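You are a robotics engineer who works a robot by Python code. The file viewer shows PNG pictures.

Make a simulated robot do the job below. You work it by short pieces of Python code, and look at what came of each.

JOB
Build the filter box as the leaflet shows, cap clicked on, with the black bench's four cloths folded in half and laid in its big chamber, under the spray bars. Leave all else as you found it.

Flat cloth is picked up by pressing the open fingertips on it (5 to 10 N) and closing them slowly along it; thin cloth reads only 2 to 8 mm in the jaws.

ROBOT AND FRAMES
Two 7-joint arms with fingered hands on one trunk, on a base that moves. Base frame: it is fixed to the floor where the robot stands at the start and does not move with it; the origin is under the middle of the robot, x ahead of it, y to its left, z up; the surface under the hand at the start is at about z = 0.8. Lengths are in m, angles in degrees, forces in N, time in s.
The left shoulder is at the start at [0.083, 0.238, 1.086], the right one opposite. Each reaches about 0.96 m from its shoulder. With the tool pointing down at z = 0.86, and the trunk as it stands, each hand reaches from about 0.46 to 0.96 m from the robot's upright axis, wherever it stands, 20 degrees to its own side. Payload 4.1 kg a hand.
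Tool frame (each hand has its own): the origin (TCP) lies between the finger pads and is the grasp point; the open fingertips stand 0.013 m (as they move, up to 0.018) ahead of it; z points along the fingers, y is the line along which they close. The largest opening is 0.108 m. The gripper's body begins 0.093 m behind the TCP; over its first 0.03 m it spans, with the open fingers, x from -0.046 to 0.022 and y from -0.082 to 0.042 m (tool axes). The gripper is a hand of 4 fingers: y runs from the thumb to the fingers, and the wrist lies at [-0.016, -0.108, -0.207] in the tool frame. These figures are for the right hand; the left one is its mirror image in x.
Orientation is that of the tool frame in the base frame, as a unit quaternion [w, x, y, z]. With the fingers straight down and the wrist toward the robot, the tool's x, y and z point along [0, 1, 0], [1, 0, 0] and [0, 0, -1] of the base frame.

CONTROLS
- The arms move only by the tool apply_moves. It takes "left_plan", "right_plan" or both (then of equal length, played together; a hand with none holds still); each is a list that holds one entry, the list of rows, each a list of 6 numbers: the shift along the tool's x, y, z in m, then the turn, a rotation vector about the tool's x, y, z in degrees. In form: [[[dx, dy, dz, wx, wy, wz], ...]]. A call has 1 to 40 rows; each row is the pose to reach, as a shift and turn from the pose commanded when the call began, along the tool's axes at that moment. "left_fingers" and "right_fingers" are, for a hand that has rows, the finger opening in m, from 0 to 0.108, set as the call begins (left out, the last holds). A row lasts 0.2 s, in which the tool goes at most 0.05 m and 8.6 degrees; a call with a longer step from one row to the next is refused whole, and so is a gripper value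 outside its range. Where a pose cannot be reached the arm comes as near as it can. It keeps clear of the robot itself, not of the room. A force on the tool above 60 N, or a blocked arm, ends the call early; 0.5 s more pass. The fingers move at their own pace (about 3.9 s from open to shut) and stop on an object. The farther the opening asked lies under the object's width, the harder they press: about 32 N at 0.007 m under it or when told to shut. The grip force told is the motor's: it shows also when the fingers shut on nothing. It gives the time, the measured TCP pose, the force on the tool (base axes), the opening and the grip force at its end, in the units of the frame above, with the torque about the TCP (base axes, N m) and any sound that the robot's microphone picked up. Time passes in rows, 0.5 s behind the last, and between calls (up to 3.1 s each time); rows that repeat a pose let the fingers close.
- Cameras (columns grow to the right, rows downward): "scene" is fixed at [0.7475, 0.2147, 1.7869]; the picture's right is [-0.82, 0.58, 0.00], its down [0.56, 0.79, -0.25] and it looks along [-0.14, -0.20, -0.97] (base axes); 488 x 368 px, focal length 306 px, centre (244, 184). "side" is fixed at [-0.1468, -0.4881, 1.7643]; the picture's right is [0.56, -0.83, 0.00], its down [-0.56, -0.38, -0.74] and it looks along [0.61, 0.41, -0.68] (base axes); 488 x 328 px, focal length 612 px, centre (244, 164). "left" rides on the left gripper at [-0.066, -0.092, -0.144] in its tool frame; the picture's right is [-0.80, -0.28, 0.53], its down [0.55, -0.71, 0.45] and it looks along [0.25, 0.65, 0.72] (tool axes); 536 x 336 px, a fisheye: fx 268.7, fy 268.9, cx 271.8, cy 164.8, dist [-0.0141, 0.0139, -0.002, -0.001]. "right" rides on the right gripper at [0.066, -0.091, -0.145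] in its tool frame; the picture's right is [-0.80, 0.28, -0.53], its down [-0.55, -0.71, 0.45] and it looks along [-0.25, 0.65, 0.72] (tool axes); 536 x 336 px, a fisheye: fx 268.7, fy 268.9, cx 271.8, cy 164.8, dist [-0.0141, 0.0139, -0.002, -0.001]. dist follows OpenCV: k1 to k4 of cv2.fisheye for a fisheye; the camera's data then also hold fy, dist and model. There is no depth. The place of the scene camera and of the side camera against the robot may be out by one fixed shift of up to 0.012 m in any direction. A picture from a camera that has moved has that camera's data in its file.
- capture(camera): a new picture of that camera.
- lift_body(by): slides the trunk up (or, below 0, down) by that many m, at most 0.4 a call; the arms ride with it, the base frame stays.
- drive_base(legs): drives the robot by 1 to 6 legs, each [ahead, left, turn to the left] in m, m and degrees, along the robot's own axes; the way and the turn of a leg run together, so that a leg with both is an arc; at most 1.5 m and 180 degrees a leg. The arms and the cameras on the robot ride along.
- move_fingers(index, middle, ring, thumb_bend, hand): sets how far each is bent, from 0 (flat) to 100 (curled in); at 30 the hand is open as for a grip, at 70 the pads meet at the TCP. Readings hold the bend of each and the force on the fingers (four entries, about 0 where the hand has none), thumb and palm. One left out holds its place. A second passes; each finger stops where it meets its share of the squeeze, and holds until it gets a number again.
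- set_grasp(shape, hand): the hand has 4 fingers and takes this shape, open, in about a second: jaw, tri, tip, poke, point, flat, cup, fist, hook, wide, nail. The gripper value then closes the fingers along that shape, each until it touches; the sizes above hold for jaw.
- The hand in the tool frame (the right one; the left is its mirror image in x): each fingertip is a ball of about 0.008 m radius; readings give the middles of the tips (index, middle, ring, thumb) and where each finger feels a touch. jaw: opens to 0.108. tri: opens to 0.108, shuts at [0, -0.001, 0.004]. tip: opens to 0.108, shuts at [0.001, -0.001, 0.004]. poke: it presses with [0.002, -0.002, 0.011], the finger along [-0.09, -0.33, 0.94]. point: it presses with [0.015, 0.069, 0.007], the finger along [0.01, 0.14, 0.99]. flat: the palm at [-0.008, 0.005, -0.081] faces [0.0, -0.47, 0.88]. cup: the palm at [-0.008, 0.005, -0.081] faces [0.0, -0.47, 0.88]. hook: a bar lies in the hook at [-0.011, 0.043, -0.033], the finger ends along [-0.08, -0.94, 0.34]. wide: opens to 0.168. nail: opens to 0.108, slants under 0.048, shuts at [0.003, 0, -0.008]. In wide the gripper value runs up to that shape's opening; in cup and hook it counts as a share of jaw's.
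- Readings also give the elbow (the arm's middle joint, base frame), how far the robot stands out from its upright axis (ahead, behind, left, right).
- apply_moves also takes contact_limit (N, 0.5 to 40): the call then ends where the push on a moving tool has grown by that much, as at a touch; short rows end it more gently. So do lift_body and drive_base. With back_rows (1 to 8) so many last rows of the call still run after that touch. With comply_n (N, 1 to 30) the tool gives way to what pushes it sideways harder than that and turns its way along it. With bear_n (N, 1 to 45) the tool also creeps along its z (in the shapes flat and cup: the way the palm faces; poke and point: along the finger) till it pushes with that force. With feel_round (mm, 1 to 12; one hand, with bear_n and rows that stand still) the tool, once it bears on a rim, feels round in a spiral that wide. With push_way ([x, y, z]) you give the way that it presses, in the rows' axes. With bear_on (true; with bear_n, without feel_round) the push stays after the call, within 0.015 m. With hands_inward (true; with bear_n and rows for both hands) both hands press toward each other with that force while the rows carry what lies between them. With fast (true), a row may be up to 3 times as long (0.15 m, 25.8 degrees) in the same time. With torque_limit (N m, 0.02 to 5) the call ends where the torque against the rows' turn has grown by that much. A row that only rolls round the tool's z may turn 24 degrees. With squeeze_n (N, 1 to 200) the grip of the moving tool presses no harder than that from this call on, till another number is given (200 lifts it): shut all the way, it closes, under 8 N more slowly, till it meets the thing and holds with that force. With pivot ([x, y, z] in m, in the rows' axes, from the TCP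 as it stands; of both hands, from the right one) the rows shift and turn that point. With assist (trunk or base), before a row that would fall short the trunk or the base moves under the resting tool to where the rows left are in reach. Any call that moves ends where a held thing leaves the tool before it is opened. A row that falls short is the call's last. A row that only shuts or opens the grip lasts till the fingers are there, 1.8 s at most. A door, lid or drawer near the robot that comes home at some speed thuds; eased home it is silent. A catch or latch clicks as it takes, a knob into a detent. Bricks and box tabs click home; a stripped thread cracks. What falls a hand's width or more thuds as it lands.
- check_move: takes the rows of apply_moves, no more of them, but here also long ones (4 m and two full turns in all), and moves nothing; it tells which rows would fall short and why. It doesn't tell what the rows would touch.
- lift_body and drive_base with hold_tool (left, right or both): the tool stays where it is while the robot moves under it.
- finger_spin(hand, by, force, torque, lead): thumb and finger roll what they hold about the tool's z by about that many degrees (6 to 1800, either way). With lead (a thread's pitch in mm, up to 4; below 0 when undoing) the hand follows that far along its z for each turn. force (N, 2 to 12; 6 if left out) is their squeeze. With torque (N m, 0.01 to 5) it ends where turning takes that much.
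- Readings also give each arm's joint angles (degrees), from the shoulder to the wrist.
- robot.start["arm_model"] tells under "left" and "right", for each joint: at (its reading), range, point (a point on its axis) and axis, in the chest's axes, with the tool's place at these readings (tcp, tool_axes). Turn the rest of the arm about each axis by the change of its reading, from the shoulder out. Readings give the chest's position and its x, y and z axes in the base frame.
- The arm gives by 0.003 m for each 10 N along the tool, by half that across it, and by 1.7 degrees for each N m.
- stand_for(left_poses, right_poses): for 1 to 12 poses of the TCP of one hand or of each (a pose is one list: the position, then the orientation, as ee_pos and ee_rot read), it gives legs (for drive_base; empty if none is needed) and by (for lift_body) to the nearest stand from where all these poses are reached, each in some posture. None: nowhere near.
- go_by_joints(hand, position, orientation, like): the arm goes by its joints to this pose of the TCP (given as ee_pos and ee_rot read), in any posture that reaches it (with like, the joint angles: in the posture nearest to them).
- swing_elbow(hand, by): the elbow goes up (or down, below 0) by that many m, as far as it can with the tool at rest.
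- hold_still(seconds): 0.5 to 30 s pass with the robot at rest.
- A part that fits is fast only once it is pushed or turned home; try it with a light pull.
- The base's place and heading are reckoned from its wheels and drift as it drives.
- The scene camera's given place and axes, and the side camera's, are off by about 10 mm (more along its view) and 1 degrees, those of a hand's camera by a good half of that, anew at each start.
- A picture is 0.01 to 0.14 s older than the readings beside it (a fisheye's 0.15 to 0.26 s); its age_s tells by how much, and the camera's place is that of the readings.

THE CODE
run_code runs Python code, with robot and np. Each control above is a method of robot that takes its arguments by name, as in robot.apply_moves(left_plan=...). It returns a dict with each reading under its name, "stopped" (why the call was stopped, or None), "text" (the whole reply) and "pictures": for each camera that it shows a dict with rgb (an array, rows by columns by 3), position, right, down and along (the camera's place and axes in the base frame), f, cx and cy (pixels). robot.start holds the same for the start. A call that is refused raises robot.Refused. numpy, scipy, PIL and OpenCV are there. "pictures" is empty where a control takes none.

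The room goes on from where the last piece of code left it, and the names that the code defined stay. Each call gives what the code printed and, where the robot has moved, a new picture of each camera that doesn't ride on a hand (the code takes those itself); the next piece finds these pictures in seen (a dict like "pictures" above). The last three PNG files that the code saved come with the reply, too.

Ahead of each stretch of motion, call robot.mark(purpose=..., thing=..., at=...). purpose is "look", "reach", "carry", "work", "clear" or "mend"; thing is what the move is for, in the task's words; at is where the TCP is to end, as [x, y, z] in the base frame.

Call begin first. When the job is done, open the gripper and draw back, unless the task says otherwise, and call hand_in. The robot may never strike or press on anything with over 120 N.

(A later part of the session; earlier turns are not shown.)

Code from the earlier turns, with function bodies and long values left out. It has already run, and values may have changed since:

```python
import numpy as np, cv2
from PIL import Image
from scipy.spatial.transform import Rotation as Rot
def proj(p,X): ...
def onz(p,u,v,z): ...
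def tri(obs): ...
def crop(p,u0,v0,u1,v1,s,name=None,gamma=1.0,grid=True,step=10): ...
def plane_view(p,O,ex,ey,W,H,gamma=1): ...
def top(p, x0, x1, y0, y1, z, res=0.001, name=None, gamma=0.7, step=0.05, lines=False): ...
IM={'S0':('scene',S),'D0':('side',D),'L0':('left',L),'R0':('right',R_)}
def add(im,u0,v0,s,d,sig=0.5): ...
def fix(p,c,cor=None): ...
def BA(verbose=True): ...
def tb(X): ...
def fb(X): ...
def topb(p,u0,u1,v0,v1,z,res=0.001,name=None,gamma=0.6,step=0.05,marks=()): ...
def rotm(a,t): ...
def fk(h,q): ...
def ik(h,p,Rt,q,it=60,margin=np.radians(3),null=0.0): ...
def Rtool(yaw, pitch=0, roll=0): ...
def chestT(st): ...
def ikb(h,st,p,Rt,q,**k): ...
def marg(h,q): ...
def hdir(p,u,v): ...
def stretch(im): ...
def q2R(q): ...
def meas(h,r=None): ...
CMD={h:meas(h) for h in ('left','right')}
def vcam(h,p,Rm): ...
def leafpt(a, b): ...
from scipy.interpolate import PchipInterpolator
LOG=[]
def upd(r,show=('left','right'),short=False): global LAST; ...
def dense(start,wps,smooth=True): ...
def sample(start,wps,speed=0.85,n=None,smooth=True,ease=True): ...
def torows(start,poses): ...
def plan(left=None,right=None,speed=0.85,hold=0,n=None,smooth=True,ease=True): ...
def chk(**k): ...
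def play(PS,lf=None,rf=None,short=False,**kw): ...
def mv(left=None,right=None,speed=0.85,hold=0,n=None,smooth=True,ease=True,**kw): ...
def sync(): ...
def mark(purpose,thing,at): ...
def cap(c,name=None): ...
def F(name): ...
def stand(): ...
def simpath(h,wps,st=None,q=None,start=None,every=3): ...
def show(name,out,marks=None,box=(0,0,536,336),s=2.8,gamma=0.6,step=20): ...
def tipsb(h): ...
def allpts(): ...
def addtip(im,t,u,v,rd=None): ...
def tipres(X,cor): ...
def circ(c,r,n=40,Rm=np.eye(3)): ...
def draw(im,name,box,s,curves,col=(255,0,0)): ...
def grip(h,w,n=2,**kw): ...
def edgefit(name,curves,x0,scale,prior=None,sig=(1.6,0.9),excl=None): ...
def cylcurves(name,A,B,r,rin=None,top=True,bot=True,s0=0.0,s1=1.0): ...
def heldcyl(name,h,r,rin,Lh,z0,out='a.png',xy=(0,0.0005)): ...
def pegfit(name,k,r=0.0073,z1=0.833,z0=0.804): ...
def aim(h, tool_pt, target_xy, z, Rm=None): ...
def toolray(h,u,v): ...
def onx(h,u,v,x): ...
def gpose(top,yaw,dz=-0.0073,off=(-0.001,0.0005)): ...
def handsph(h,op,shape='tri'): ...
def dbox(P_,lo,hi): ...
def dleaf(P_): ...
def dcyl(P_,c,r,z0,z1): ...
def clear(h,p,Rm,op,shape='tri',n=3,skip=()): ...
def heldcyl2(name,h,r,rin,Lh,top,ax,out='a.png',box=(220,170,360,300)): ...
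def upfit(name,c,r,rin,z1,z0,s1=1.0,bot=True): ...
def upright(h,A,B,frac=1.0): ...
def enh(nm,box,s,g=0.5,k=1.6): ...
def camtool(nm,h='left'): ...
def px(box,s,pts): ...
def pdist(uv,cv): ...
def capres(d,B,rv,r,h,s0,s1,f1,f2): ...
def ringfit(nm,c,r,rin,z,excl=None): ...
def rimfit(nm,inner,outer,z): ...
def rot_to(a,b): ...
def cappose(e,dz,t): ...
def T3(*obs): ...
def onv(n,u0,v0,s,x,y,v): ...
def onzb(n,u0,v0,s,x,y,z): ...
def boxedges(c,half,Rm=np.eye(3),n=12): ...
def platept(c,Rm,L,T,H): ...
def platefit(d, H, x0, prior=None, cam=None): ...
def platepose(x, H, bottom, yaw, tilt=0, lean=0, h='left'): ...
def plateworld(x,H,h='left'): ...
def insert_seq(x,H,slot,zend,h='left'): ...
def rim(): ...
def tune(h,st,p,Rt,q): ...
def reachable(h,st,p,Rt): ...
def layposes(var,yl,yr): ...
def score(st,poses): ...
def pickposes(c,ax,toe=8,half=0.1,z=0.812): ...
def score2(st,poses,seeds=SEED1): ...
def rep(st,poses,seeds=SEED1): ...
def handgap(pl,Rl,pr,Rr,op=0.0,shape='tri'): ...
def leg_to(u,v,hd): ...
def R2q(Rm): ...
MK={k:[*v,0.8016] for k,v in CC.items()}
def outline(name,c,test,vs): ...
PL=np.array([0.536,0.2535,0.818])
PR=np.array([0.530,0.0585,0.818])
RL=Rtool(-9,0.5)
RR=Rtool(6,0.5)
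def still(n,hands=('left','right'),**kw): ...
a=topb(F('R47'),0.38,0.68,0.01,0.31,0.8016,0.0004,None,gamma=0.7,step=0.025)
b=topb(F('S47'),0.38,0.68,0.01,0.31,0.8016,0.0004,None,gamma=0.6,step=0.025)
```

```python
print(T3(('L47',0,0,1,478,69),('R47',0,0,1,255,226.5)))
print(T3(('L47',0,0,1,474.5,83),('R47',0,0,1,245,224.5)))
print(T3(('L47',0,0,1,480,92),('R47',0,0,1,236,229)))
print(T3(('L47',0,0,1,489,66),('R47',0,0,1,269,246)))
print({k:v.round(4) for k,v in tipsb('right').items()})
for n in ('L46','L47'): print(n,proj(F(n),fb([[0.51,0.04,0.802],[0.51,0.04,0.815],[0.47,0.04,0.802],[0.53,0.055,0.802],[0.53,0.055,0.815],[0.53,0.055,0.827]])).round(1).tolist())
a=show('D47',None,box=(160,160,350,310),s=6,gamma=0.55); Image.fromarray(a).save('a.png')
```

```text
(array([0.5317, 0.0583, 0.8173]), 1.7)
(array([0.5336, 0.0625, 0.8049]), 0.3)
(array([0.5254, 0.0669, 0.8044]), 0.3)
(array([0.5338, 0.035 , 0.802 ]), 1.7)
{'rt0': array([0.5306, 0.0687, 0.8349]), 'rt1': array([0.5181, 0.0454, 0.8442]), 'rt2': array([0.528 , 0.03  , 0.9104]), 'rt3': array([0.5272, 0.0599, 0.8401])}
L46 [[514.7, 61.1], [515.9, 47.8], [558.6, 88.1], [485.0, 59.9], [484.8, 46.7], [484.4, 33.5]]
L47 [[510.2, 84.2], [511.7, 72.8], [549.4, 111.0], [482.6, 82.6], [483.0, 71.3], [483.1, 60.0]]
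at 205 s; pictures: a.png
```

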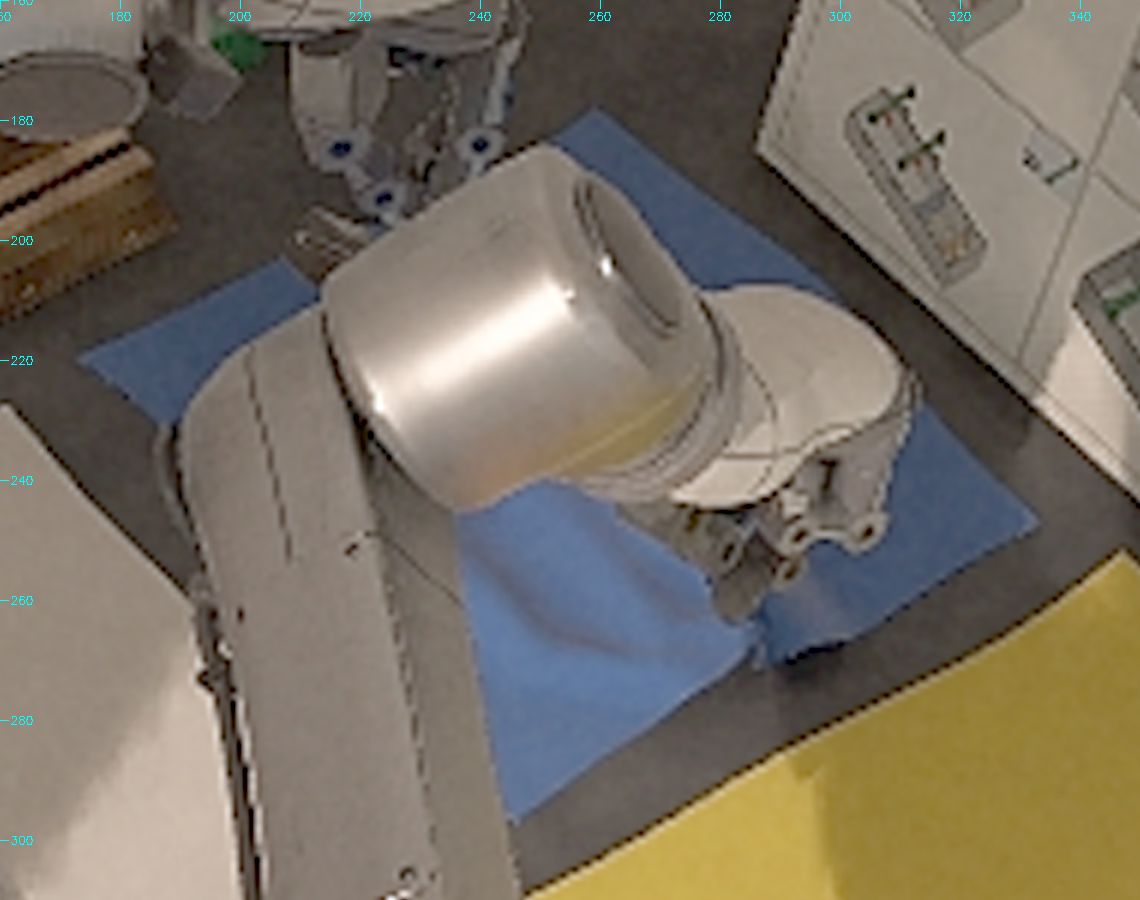

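```python
PL=np.array([0.535,0.2525,0.818]); PR=np.array([0.536,0.0595,0.818]); RL=Rtool(-7,0.5); RR=Rtool(7,0.5)
mark('mend','blue cloth',PL)
PS=plan(left=[(PL,RL)],right=[(PR,RR)],n=3); PS={h:[CMD[h]]+PS[h] for h in PS}
r=play(PS,lf=0.054,rf=0.054)
r=still(4,bear_n=6)
cap('left','L48'); cap('right','R48')
a=show('L48',None,s=1.5); b=show('R48',None,s=1.5); Image.fromarray(np.hstack([a,b])).save('a.png')
```

```text
t 207.0 stopped: None
  TEXT: left joints allow a turn about the tool's z of: [60.0, -40.0] | right joints allow a turn about the tool's z of: [50.0, -70.0]
  left p [0.5346 0.2519 0.8172] yaw -7.0 z [ 0.004 -0.001 -1.   ] F [ 1.2 -0.9 -1.9] T [ 0.05 -0.14  0.13] open 0.0543 grip 0.0 [0.1, 0.0, 0.0, 0.0, 0.0, 0.0]
    q [34.5, 10.8, -51.8, 64.0, 16.9, -43.9, 28.9] elbow [0.101 0.356 1.099] tips [[-0.0089, 0.0347, 0.0037], [0.0087, 0.0351, 0.0045], [0.0268, -0.0081, -0.0595], [0.0036, -0.035, 0.0027]] chest z 1.4014
  right p [0.5355 0.0595 0.8172] yaw 7.1 z [ 0.009 -0.001 -1.   ] F [-0.6 -0.4  0.2] T [ 0.18 -0.05  0.1 ] open 0.0543 grip 0.1 [0.0, 0.1, 0.0, 0.0, 0.0, 0.0]
    q [16.9, 17.3, -42.0, 82.8, -9.8, -64.5, 64.9] elbow [ 0.212 -0.231  1.053] tips [[0.0089, 0.0341, 0.0037], [-0.0094, 0.0345, 0.0043], [-0.0264, -0.0082, -0.0588], [-0.0028, -0.0353, 0.0027]] chest z 1.4014
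t 208.1 stopped: None
  TEXT: left joints allow a turn about the tool's z of: [50.0, -40.0] | right joints allow a turn about the tool's z of: [50.0, -70.0]
  left p [0.5354 0.2518 0.8124] yaw -7.3 z [ 0.008  0.001 -1.   ] F [1.8 0.  6.5] T [ 0.12 -0.17 -0.04] open 0.0555 grip 0.1 [0.0, 0.0, 0.1, 0.1, 0.1, 0.1]
    q [34.8, 10.3, -52.0, 62.2, 17.1, -42.5, 28.3] elbow [0.103 0.352 1.1  ] tips [[-0.0089, 0.0347, 0.0037], [0.0097, 0.0337, 0.0041], [0.0268, -0.0081, -0.0595], [0.0031, -0.0363, 0.0032]] chest z 1.4016
  right p [0.5359 0.0597 0.8141] yaw 7.1 z [ 0.007  0.    -1.   ] F [-0.2 -0.2  7.2] T [-0.    0.13  0.08] open 0.0543 grip 0.1 [0.0, 0.1, 0.1, 0.0, 0.1, 0.1]
    q [17.2, 17.0, -42.0, 81.7, -9.7, -63.9, 65.0] elbow [ 0.213 -0.229  1.053] tips [[0.0089, 0.0341, 0.0037], [-0.0094, 0.0345, 0.0043], [-0.0264, -0.0082, -0.0588], [-0.0028, -0.0353, 0.0027]] chest z 1.4016
at 208 s; pictures: scene, side, a.png
```

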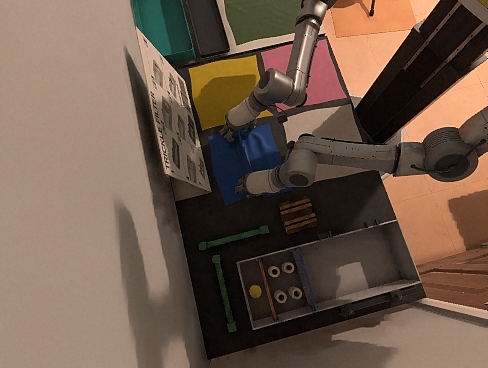

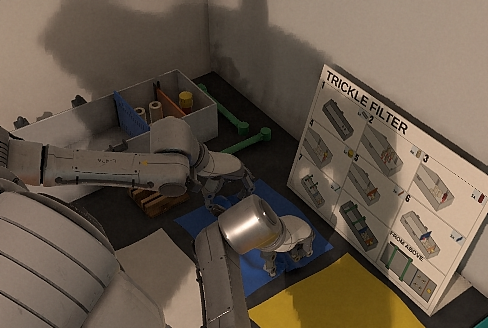

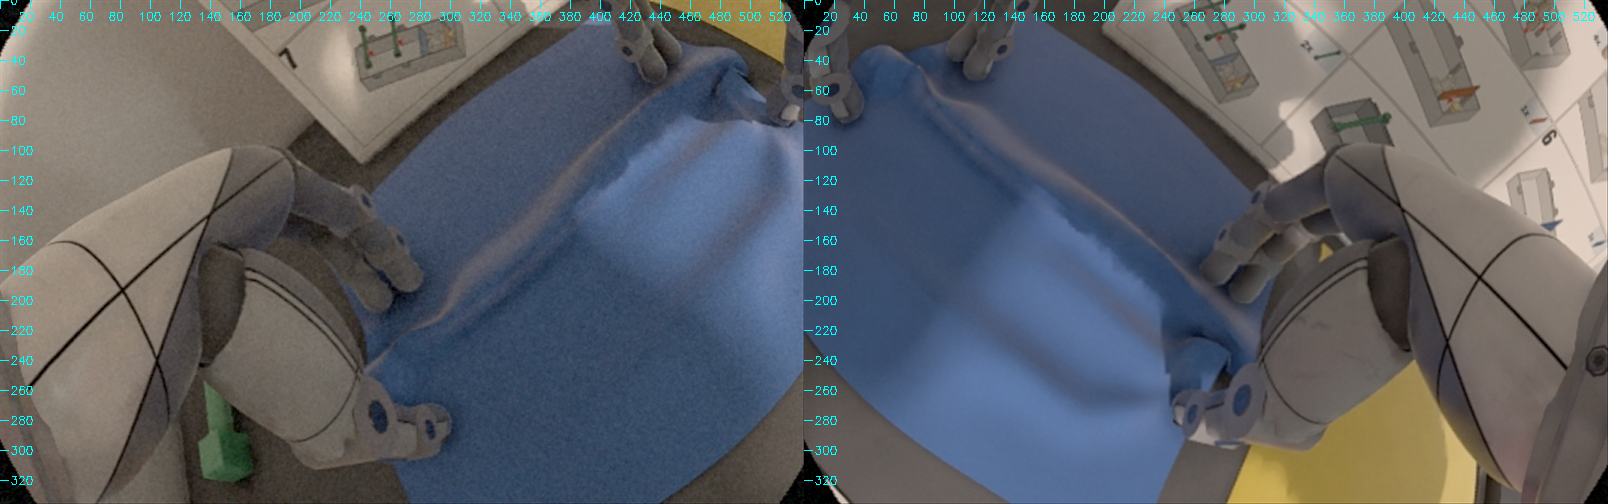

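```python
r=still(6,bear_n=6,lf=0.0,rf=0.0,squeeze_n=7.5)
cap('left','L49'); cap('right','R49')
a=show('L49',None,s=1.5); b=show('R49',None,s=1.5); Image.fromarray(np.hstack([a,b])).save('a.png')
a=show('L49',None,box=(416,0,536,120),s=6,gamma=0.5); b=show('R49',None,box=(20,0,140,120),s=6,gamma=0.5); Image.fromarray(np.hstack([a,b])).save('b.png')
```

```text
t 212.0 stopped: None
  TEXT: left joints allow a turn about the tool's z of: [50.0, -40.0] | right joints allow a turn about the tool's z of: [50.0, -70.0]
  left p [0.537  0.2512 0.8132] yaw -7.0 z [ 0.018 -0.004 -1.   ] F [7.1 1.3 7.7] T [-0.04 -0.09  0.15] open 0.0084 grip 7.2 [0.1, 0.0, 0.0, 0.0, 0.0, 0.0]
    q [34.7, 10.1, -51.7, 62.1, 16.5, -42.1, 28.8] elbow [0.103 0.351 1.099] tips [[-0.0091, 0.0081, 0.0051], [0.0088, 0.0102, 0.0019], [0.0272, -0.0043, -0.0713], [-0.0004, -0.009, 0.0009]] chest z 1.4015
  right p [0.5356 0.0596 0.8141] yaw 7.1 z [ 0.009 -0.001 -1.   ] F [-1.9 -1.6  8. ] T [0.14 0.16 0.1 ] open 0.0072 grip 7.0 [0.0, 0.1, 0.1, 0.0, 0.0, 0.0]
    q [17.0, 17.0, -41.9, 81.8, -9.8, -63.9, 65.0] elbow [ 0.213 -0.229  1.053] tips [[0.0094, -0.0036, 0.0031], [-0.009, 0.01, 0.003], [-0.0261, -0.0043, -0.0709], [-0.001, -0.0174, 0.0036]] chest z 1.4015
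at 213 s; pictures: scene, side, a.png, b.png
```

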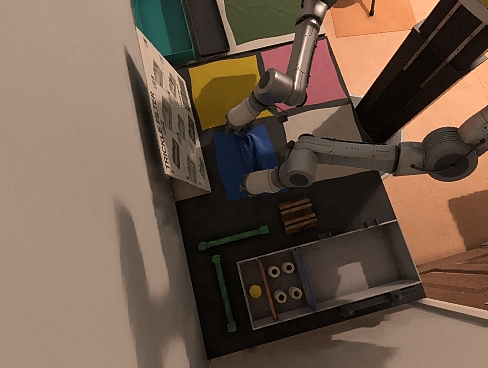

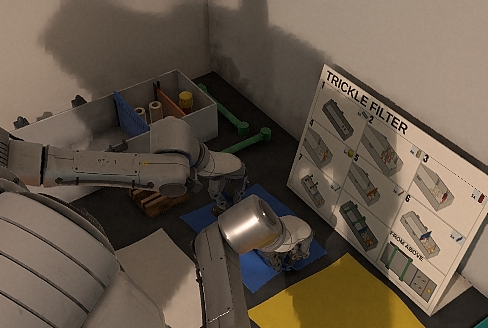

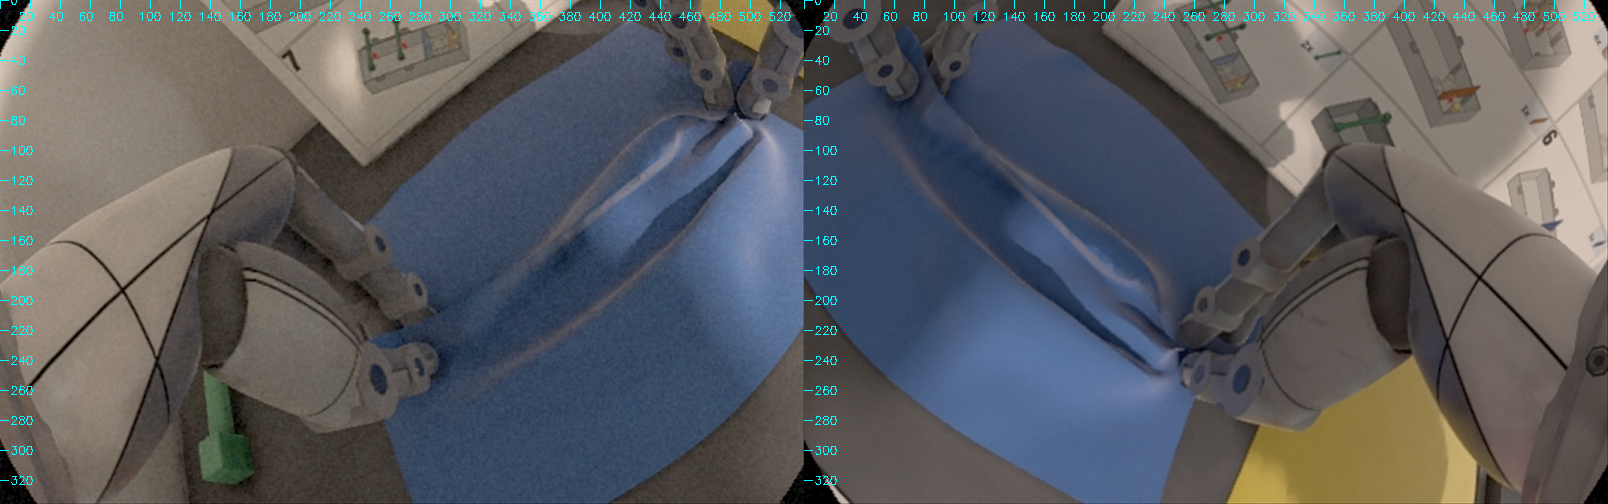

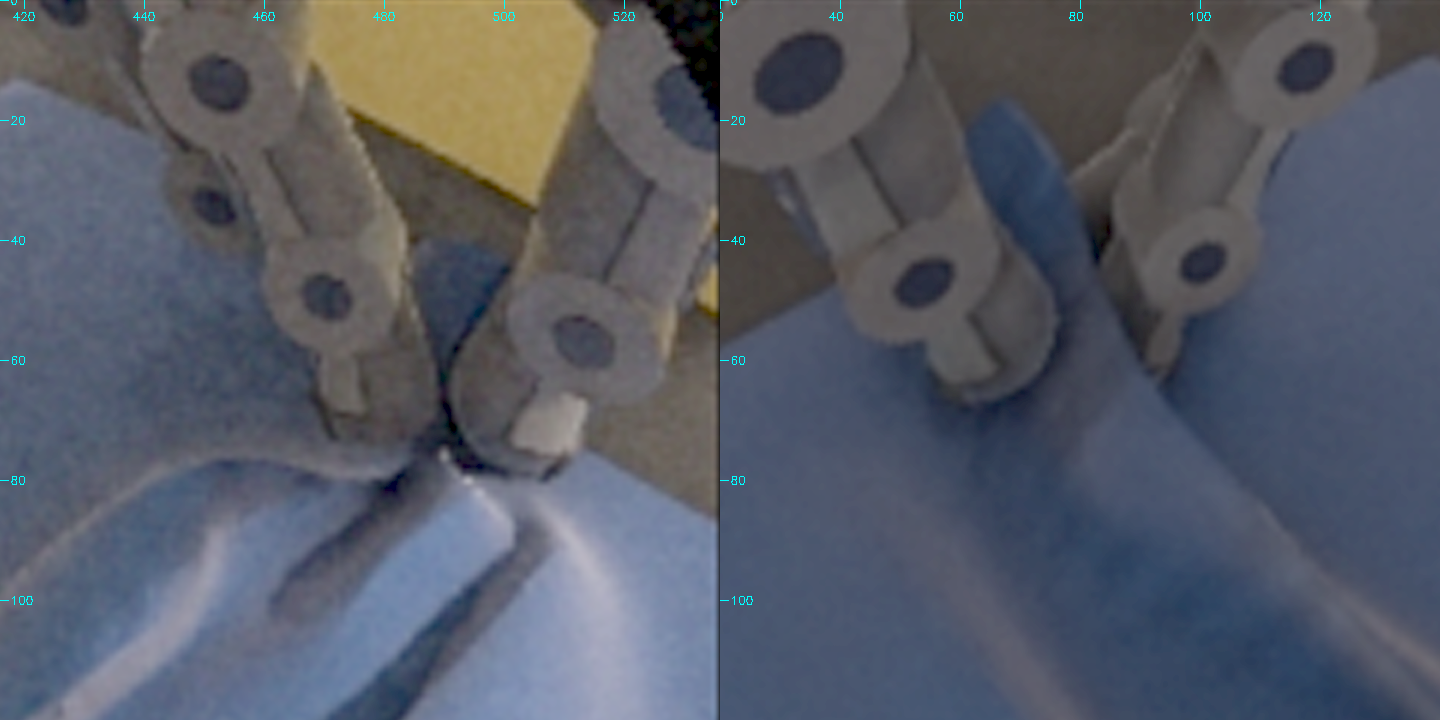

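```python
mark('carry','blue cloth',[0.225,0.53,0.83])
r=mv(left=[(PL+[0,0,0.04],RL)],right=[(PR+[0,0,0.04],RR)],n=5)
cap('left','L50'); cap('right','R50')
a=show('L50',None,s=1.5); b=show('R50',None,s=1.5); Image.fromarray(np.hstack([a,b])).save('a.png')
a=show('L50',None,box=(416,0,536,120),s=6,gamma=0.5); b=show('R50',None,box=(20,0,140,120),s=6,gamma=0.5); Image.fromarray(np.hstack([a,b])).save('b.png')
```

```text
t 215.3 stopped: None
  TEXT: left joints allow a turn about the tool's z of: [70.0, -40.0] | right joints allow a turn about the tool's z of: [50.0, -230.0]
  left p [0.5329 0.2524 0.853 ] yaw -7.0 z [-0.002  0.001 -1.   ] F [-0.2  0.7 -2.4] T [-0.07 -0.25 -0.1 ] open 0.0057 grip 7.9 [0.0, 0.1, 0.1, 0.1, 0.1, 0.1]
    q [34.7, 12.9, -50.6, 71.6, 17.7, -50.6, 29.0] elbow [0.099 0.37  1.102] tips [[-0.0099, 0.0051, 0.0053], [0.009, 0.0091, 0.003], [0.0272, -0.0043, -0.0713], [-0.0011, -0.0091, 0.0015]] chest z 1.4014
  right p [0.5365 0.0589 0.8544] yaw 7.1 z [ 0.009 -0.001 -1.   ] F [-1.1 -0.7 -1.3] T [ 0.22 -0.23  0.  ] open 0.003 grip 7.9 [0.0, 0.0, 0.1, 0.0, 0.1, 0.0]
    q [17.1, 18.0, -40.3, 89.2, -8.1, -70.3, 62.1] elbow [ 0.216 -0.236  1.055] tips [[0.0097, -0.0008, 0.0028], [-0.0101, 0.0054, 0.0023], [-0.0261, -0.0043, -0.0709], [-0.0006, -0.0141, 0.0038]] chest z 1.4014
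at 215 s; pictures: scene, side, a.png, b.png
```

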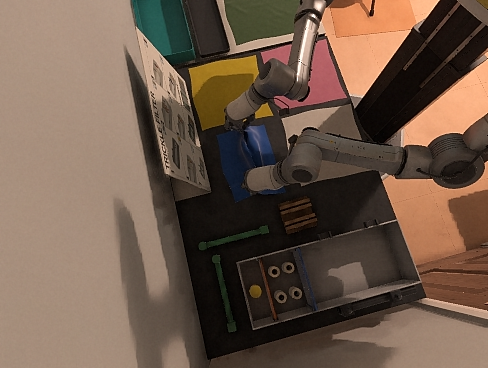

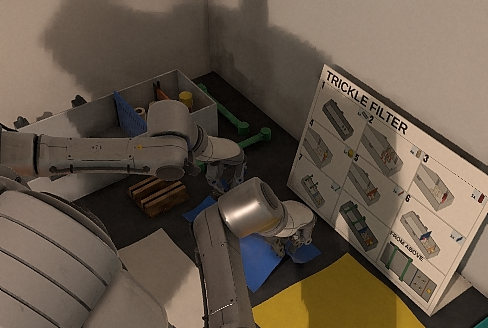

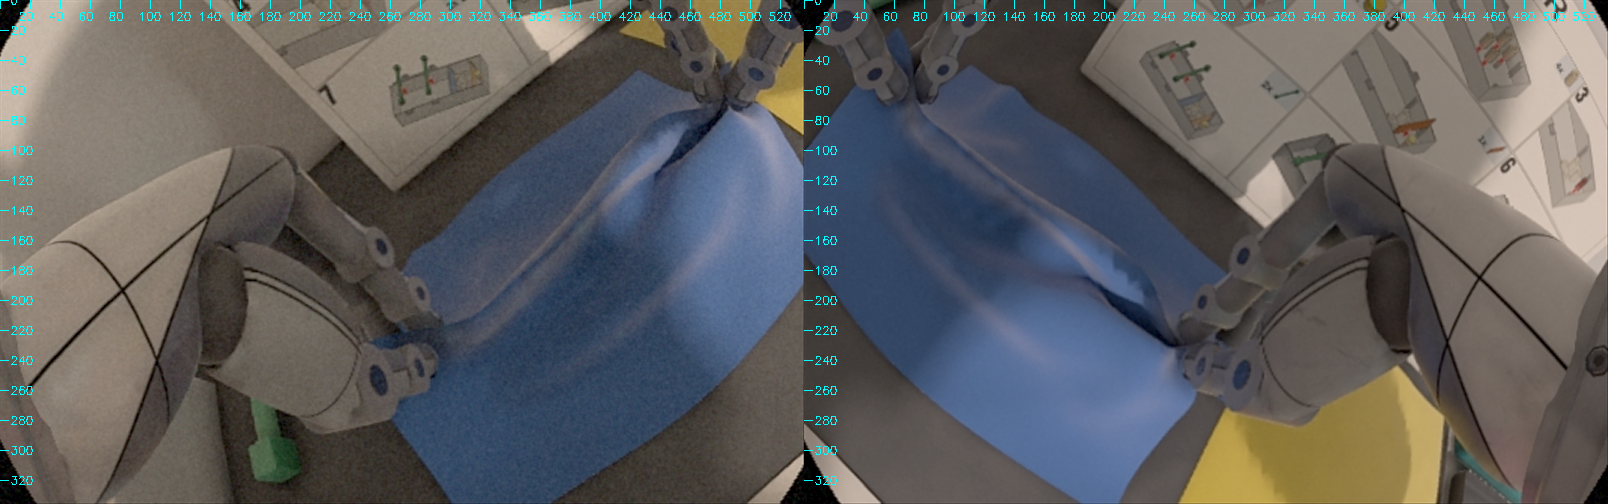

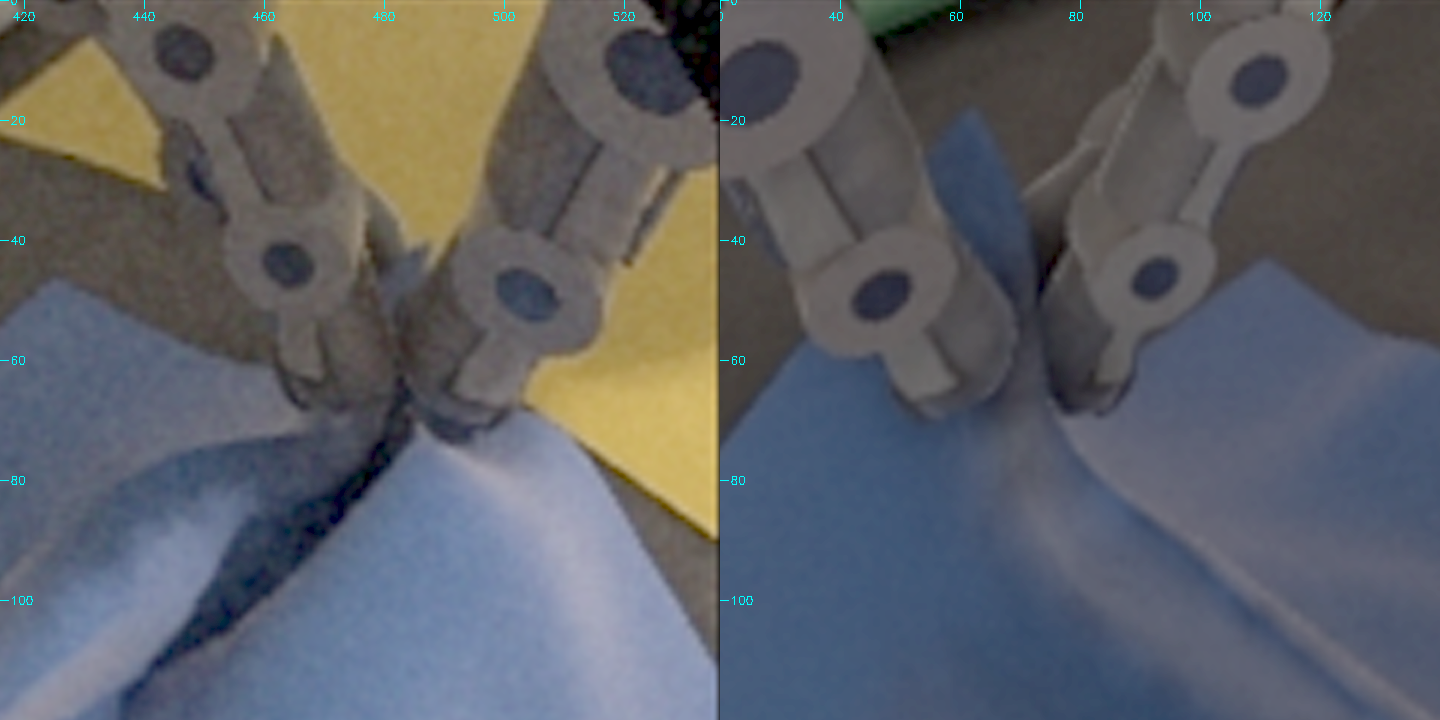

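```python
def pairpose(x,toe=7):
    u,v,z,psi,pit,half=x; Rz=Rot.from_euler('z',psi,degrees=True).as_matrix(); Rp=Rz@Rot.from_euler('y',-pit,degrees=True).as_matrix()
    c=np.array([u,v,z]); e=Rz@[0,half,0]
    return {'left':(c+e,Rp@Rtool(-toe,0.5)),'right':(c-e,Rp@Rtool(toe,0.5))}
def pairnow():
    (a,Ra),(b,Rb)=CMD['left'],CMD['right']; d=a-b; psi=np.degrees(np.arctan2(-d[0],d[1])); zz=(Ra[:,2]+Rb[:,2])/2
    y=np.array([np.cos(np.radians(psi)),np.sin(np.radians(psi)),0])
    return np.r_[(a+b)/2,psi,np.degrees(np.arcsin(zz@y))-0.5,np.linalg.norm(d)/2]
def pairplan(wps,speed=0.6,n=None,x0=None,toe=7,hold=0,ease=True):
    X=np.array([pairnow() if x0 is None else x0]+[list(w) for w in wps],float)
    def dist(a,b):
        A,B=pairpose(a,toe),pairpose(b,toe)
        return max(max(np.linalg.norm(A[h][0]-B[h][0])/0.05,np.degrees(Rot.from_matrix(A[h][1].T@B[h][1]).magnitude())/8.6) for h in A)
    t=np.r_[0,np.cumsum([dist(a,b)+1e-6 for a,b in zip(X[:-1],X[1:])])]
    f=PchipInterpolator(t,X) if len(X)>2 else (lambda s:np.stack([np.interp(s,t,X[:,k]) for k in range(6)],-1))
    s=np.linspace(0,t[-1],120); Y=f(s); c=np.r_[0,np.cumsum([dist(a,b)+1e-9 for a,b in zip(Y[:-1],Y[1:])])]
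    def prof(n):
        w=np.ones(n)
        if ease and n>=5: w[0]=0.4; w[1]=0.8; w[-1]=0.3; w[-2]=0.7
        return w
    if n is None:
        n=1
        while c[-1]/prof(n).sum()>speed: n+=1
    w=prof(n); Z=f(np.clip(np.interp(np.cumsum(w)/w.sum()*c[-1],c,s),0,t[-1])); Z=list(Z)+[Z[-1]]*hold
    return {h:[pairpose(z,toe)[h] for z in Z] for h in ('left','right')}
def chkP(PS):
    r=robot.check_move(**{h+'_plan':[torows(CMD[h],ps)] for h,ps in PS.items()}); print(len(list(PS.values())[0]),'rows:',r['text'].split('fingertips')[0][:600]); return r
def two(n,out='a.png',s=1.5,mk=None):
    cap('left','L%s'%n); cap('right','R%s'%n)
    a=show('L%s'%n,None,mk,s=s); b=show('R%s'%n,None,mk,s=s); Image.fromarray(np.hstack([a,b])).save(out)
print(pairnow())
PS=pairplan([(0.535,0.156,0.93,0,0,0.095),(0.525,0.17,1.04,12,0,0.095)],speed=0.5)
r=play(PS); two(51)
```

```text
[ 0.5355      0.156       0.858       0.29686667 -0.00373368  0.0965013 ]
t 217.8 stopped: None
  TEXT: left joints allow a turn about the tool's z of: [160.0, -40.0] | right joints allow a turn about the tool's z of: [40.0, -240.0]
  left p [0.5046 0.2621 1.0349] yaw 5.3 z [ 0.001 -0.003 -1.   ] F [ 0.6 -1.  -1.7] T [ 0.03 -0.25 -0.03] open 0.0053 grip 7.4 [0.0, 0.1, 0.0, 0.0, 0.1, 0.1]
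    q [37.3, 17.9, -43.4, 101.2, 15.7, -83.4, 42.3] elbow [0.105 0.405 1.123] tips [[-0.0099, 0.0051, 0.0053], [0.009, 0.0091, 0.003], [0.0272, -0.0043, -0.0713], [-0.0011, -0.0091, 0.0015]] chest z 1.4011
  right p [0.5449 0.076  1.0362] yaw 18.8 z [ 0.012  0.003 -1.   ] F [-0.  -0.5 -1.5] T [ 0.19 -0.12  0.15] open 0.0038 grip 7.2 [0.0, 0.0, 0.0, 0.0, 0.0, 0.0]
    q [26.9, 23.3, -34.6, 111.6, 8.2, -91.2, 47.7] elbow [ 0.285 -0.237  1.096] tips [[0.0102, -0.0011, 0.0033], [-0.0101, 0.0054, 0.0023], [-0.0261, -0.0043, -0.0709], [0.0004, -0.0141, 0.0017]] chest z 1.4011
at 219 s; pictures: scene, side, a.png
```

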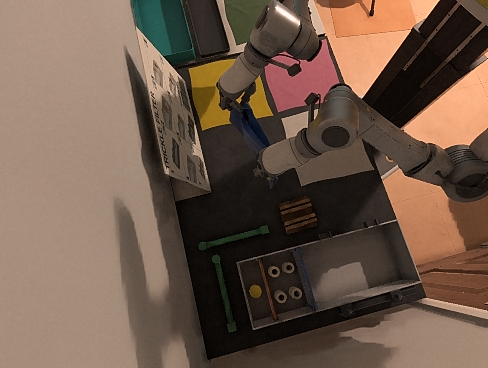

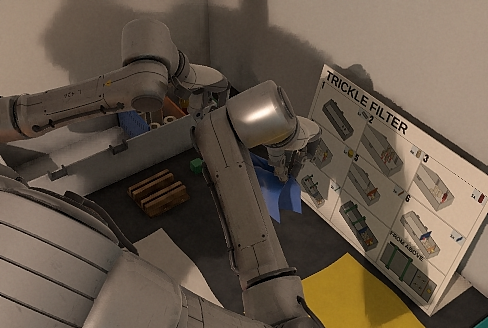

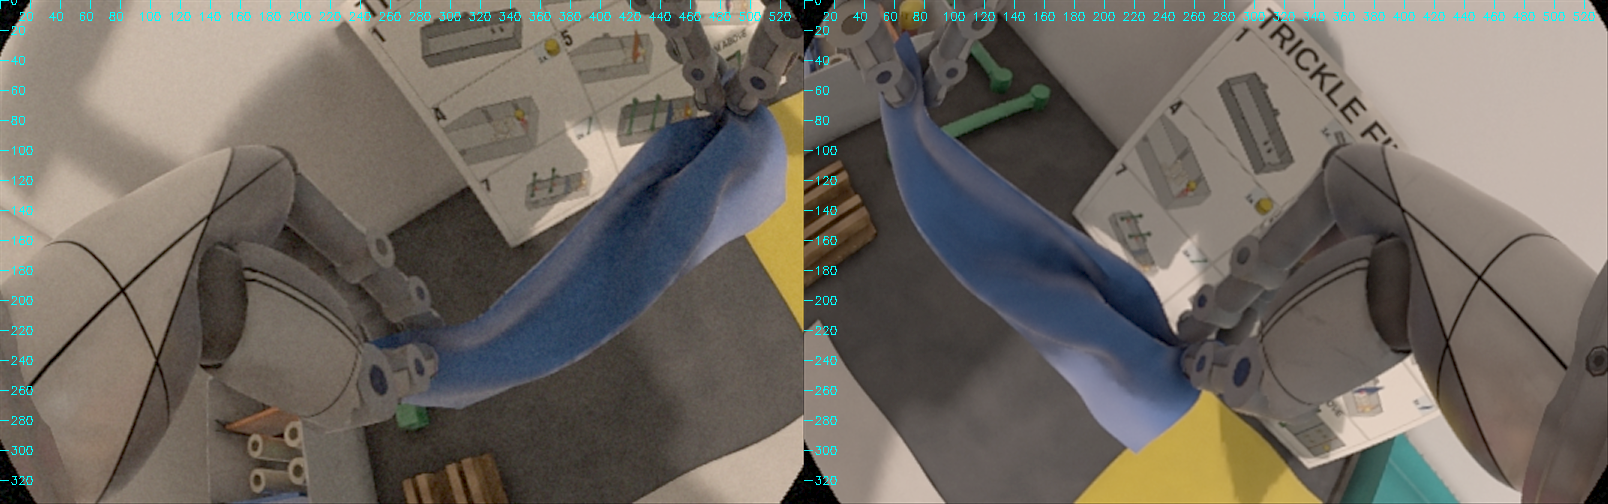

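```python
IM['S51']=('scene',seen['scene']); IM['D51']=('side',seen['side'])
x=pairnow(); Rz=Rot.from_euler('z',x[3],degrees=True).as_matrix()
mk={}
for nm,(a,b,c) in {'R10':(0,-0.125,-0.10),'R0':(0,-0.125,0),'L10':(0,0.125,-0.10),'M10':(0,0,-0.1),'Rn':(-0.03,-0.125,-0.1),'Rf':(0.03,-0.125,-0.1)}.items(): mk[nm]=x[:3]+Rz@[a,b,c]
a=show('D51',None,mk,box=(230,110,340,240),s=6,gamma=0.6); b=show('S51',None,mk,box=(200,70,310,200),s=6,gamma=0.45)
Image.fromarray(np.hstack([a,b])).save('a.png')
show('R51','b.png',mk,box=(0,0,336,336),s=3); show('L51','c.png',mk,box=(200,0,536,336),s=3);
```

```text
at 219 s; pictures: a.png, b.png, c.png
```

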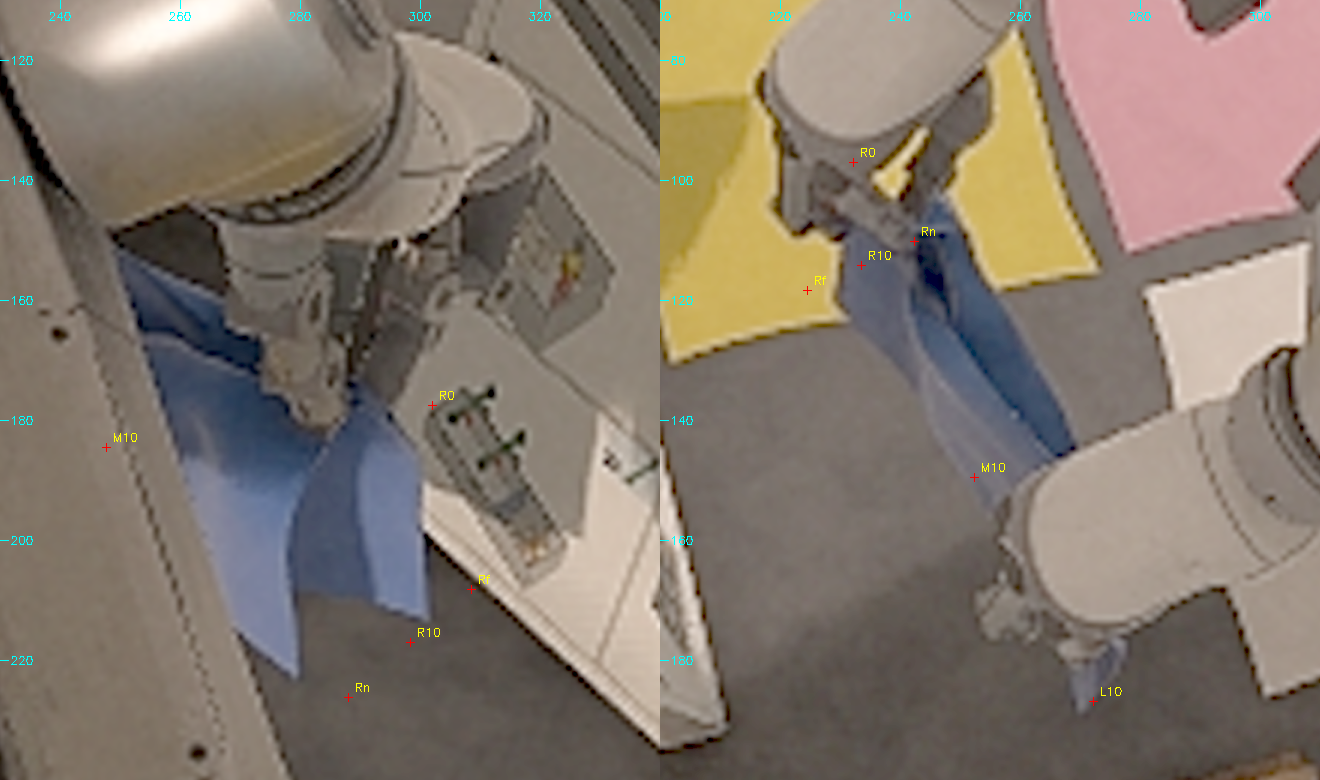

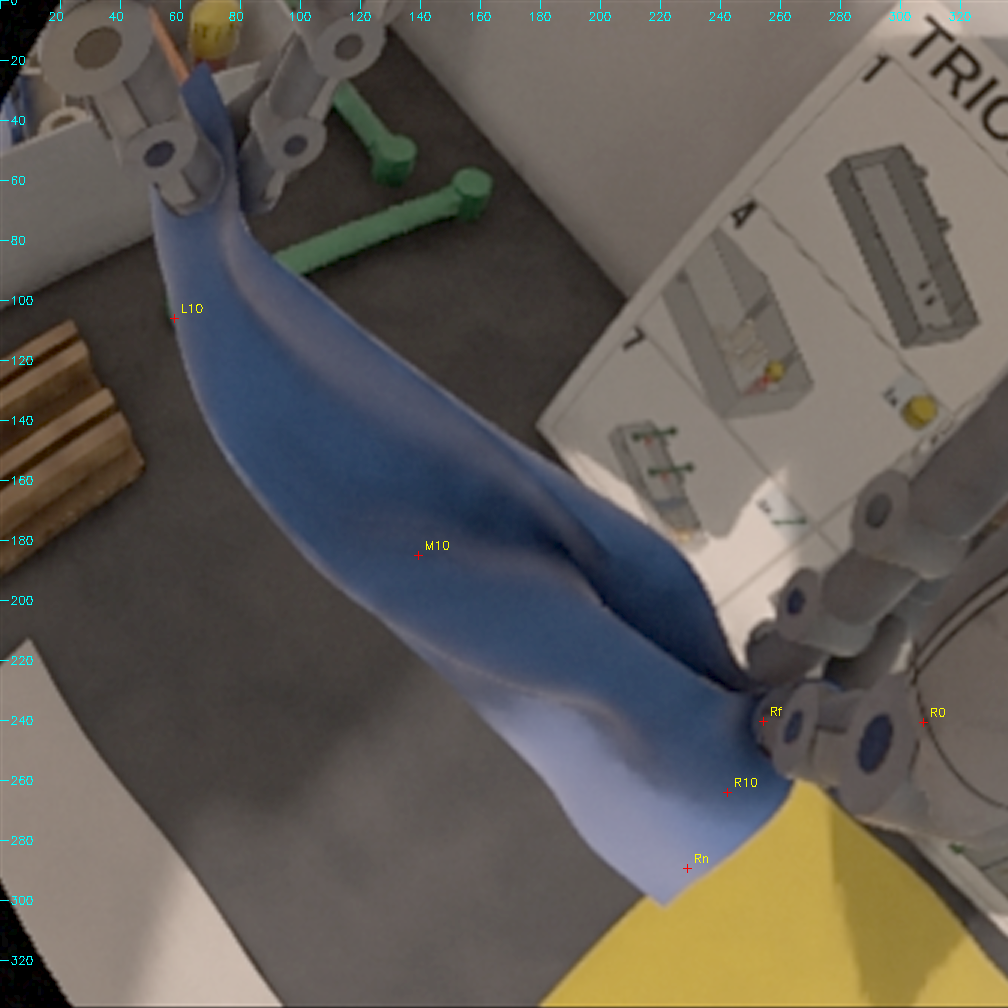

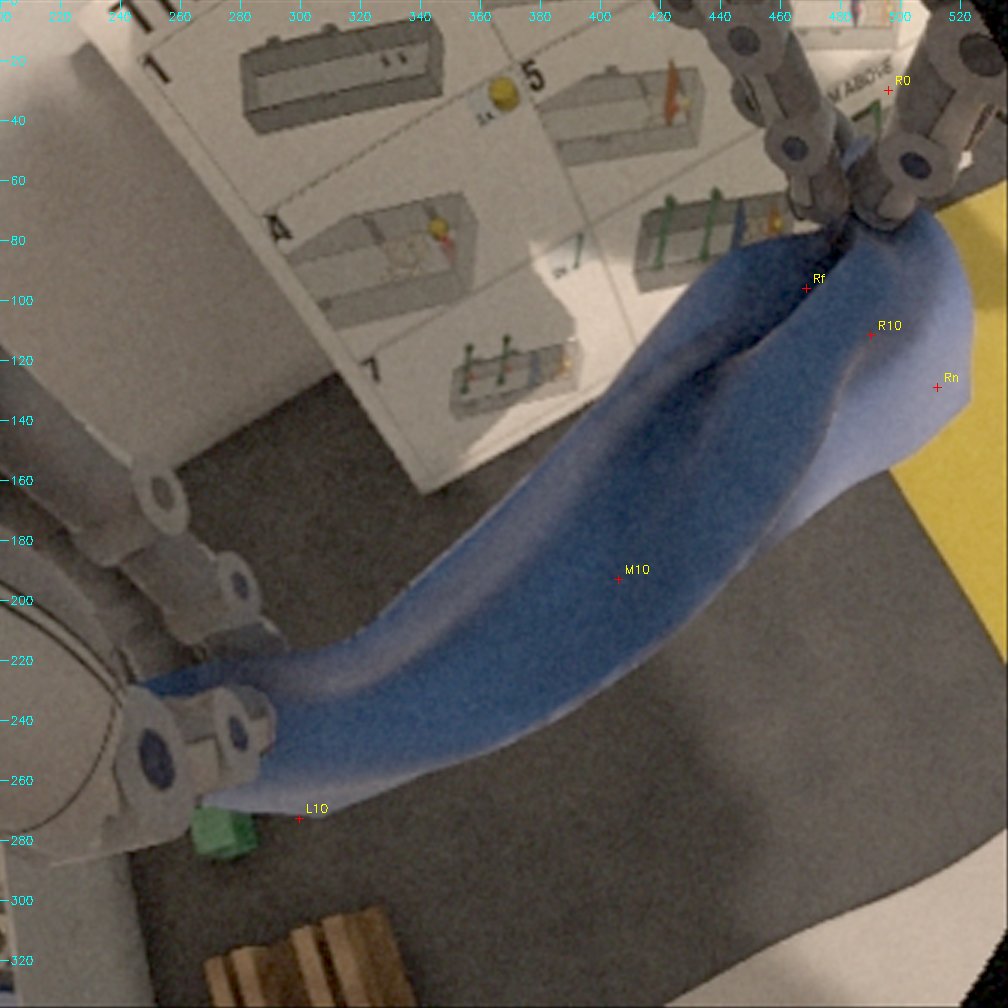

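```python
def rel(X): return ((np.array(X)-x[:3])@Rz).round(4)
X,e=T3(('R51',0,0,1,221.5,302),('L51',0,0,1,523,133),('D51',0,0,1,279.5,223)); print(rel(X),e)
for z in (X[2]-0.01,X[2],X[2]+0.01): print('far right',rel(onzb('D51',0,0,1,301.5,213,z)))
X,e=T3(('R51',0,0,1,68,20),('L51',0,0,1,243,229)); print('left tip of fold',rel(X),e)
for z in (1.04,1.05,1.06): print(rel(onzb('S51',0,0,1,270,189,z)),rel(onzb('S51',0,0,1,277,178,z-0.1)))
```

```text
[-0.0465 -0.1182 -0.0834] 2.2
far right [ 0.0066 -0.1264 -0.0934]
far right [-0.0011 -0.1317 -0.0834]
far right [-0.0089 -0.137  -0.0734]
left tip of fold [-0.005   0.0992  0.0213] 0.6
[0.0263 0.1446 0.    ] [-0.0241  0.1082 -0.1   ]
[0.0281 0.1462 0.01  ] [-0.022   0.1101 -0.09  ]
[0.0299 0.1479 0.02  ] [-0.0198  0.1121 -0.08  ]
at 219 s; pictures: none, as the robot has not moved
```

```python
r=upd(robot.drive_base(legs=[[0,0,31.5]]),short=True); sync(); print(stand(),pairnow())
def boxcurves():
    z=0.9005; L=lambda a,b:np.linspace(a,b,40)
    return [L([0.17,0.466,z],[0.649,0.466,z]),L([0.17,0.645,z],[0.649,0.645,z]),L([0.17,0.466,z],[0.17,0.645,z]),L([0.649,0.466,z],[0.649,0.645,z]),L([0.471,0.47,0.91],[0.471,0.641,0.91]),L([0.17,0.466,0.8],[0.649,0.466,0.8]),L([0.174,0.6413,0.802],[0.47,0.6413,0.802]),L([0.174,0.4697,0.802],[0.174,0.6413,0.802]),L([0.47,0.4697,0.802],[0.47,0.6413,0.802])]
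def twob(n,s=2.8,mk=None,W=None):
    for c,h in (('L','left'),('R','right')):
        nm='%s%s'%(c,n)
        if nm not in IM: cap(h,nm)
        im=show(nm,None,mk,s=s); cv=[k if W is None else W(k) for k in boxcurves()]
        p=F(nm); cv=[k[proj(p,fb(k))[:,0]>-500] for k in cv]
        draw(im,nm,np.array([0,0,536,336]),s,[k for k in cv if len(k)>1]); Image.fromarray(im).save(c+'.png')
twob(52,mk=MK)
```

```text
t 221.3 stopped: None
  left p [0.2859 0.5338 1.0354] yaw 36.0 z [-0.004  0.007 -1.   ] F [ 0.8 -0.1 -1. ] T [ 0.12 -0.2  -0.02] open 0.0053 grip 7.7 [0.0, 0.0, 0.1, 0.0, 0.0, 0.1]
  right p [0.4149 0.3947 1.0362] yaw 49.5 z [ 0.01   0.008 -1.   ] F [-0.5 -0.6  0. ] T [ 0.16 -0.    0.09] open 0.0019 grip 7.5 [0.0, 0.0, 0.1, 0.0, 0.0, 0.1]
(np.float64(-0.09837427344991673), np.float64(0.00034974733881461387), 51.2, 0.3197000000000001) [ 0.35036188  0.4642652   1.0358     42.84355349 -0.07244811  0.09484643]
at 221 s; pictures: scene, side, L.png, R.png
```

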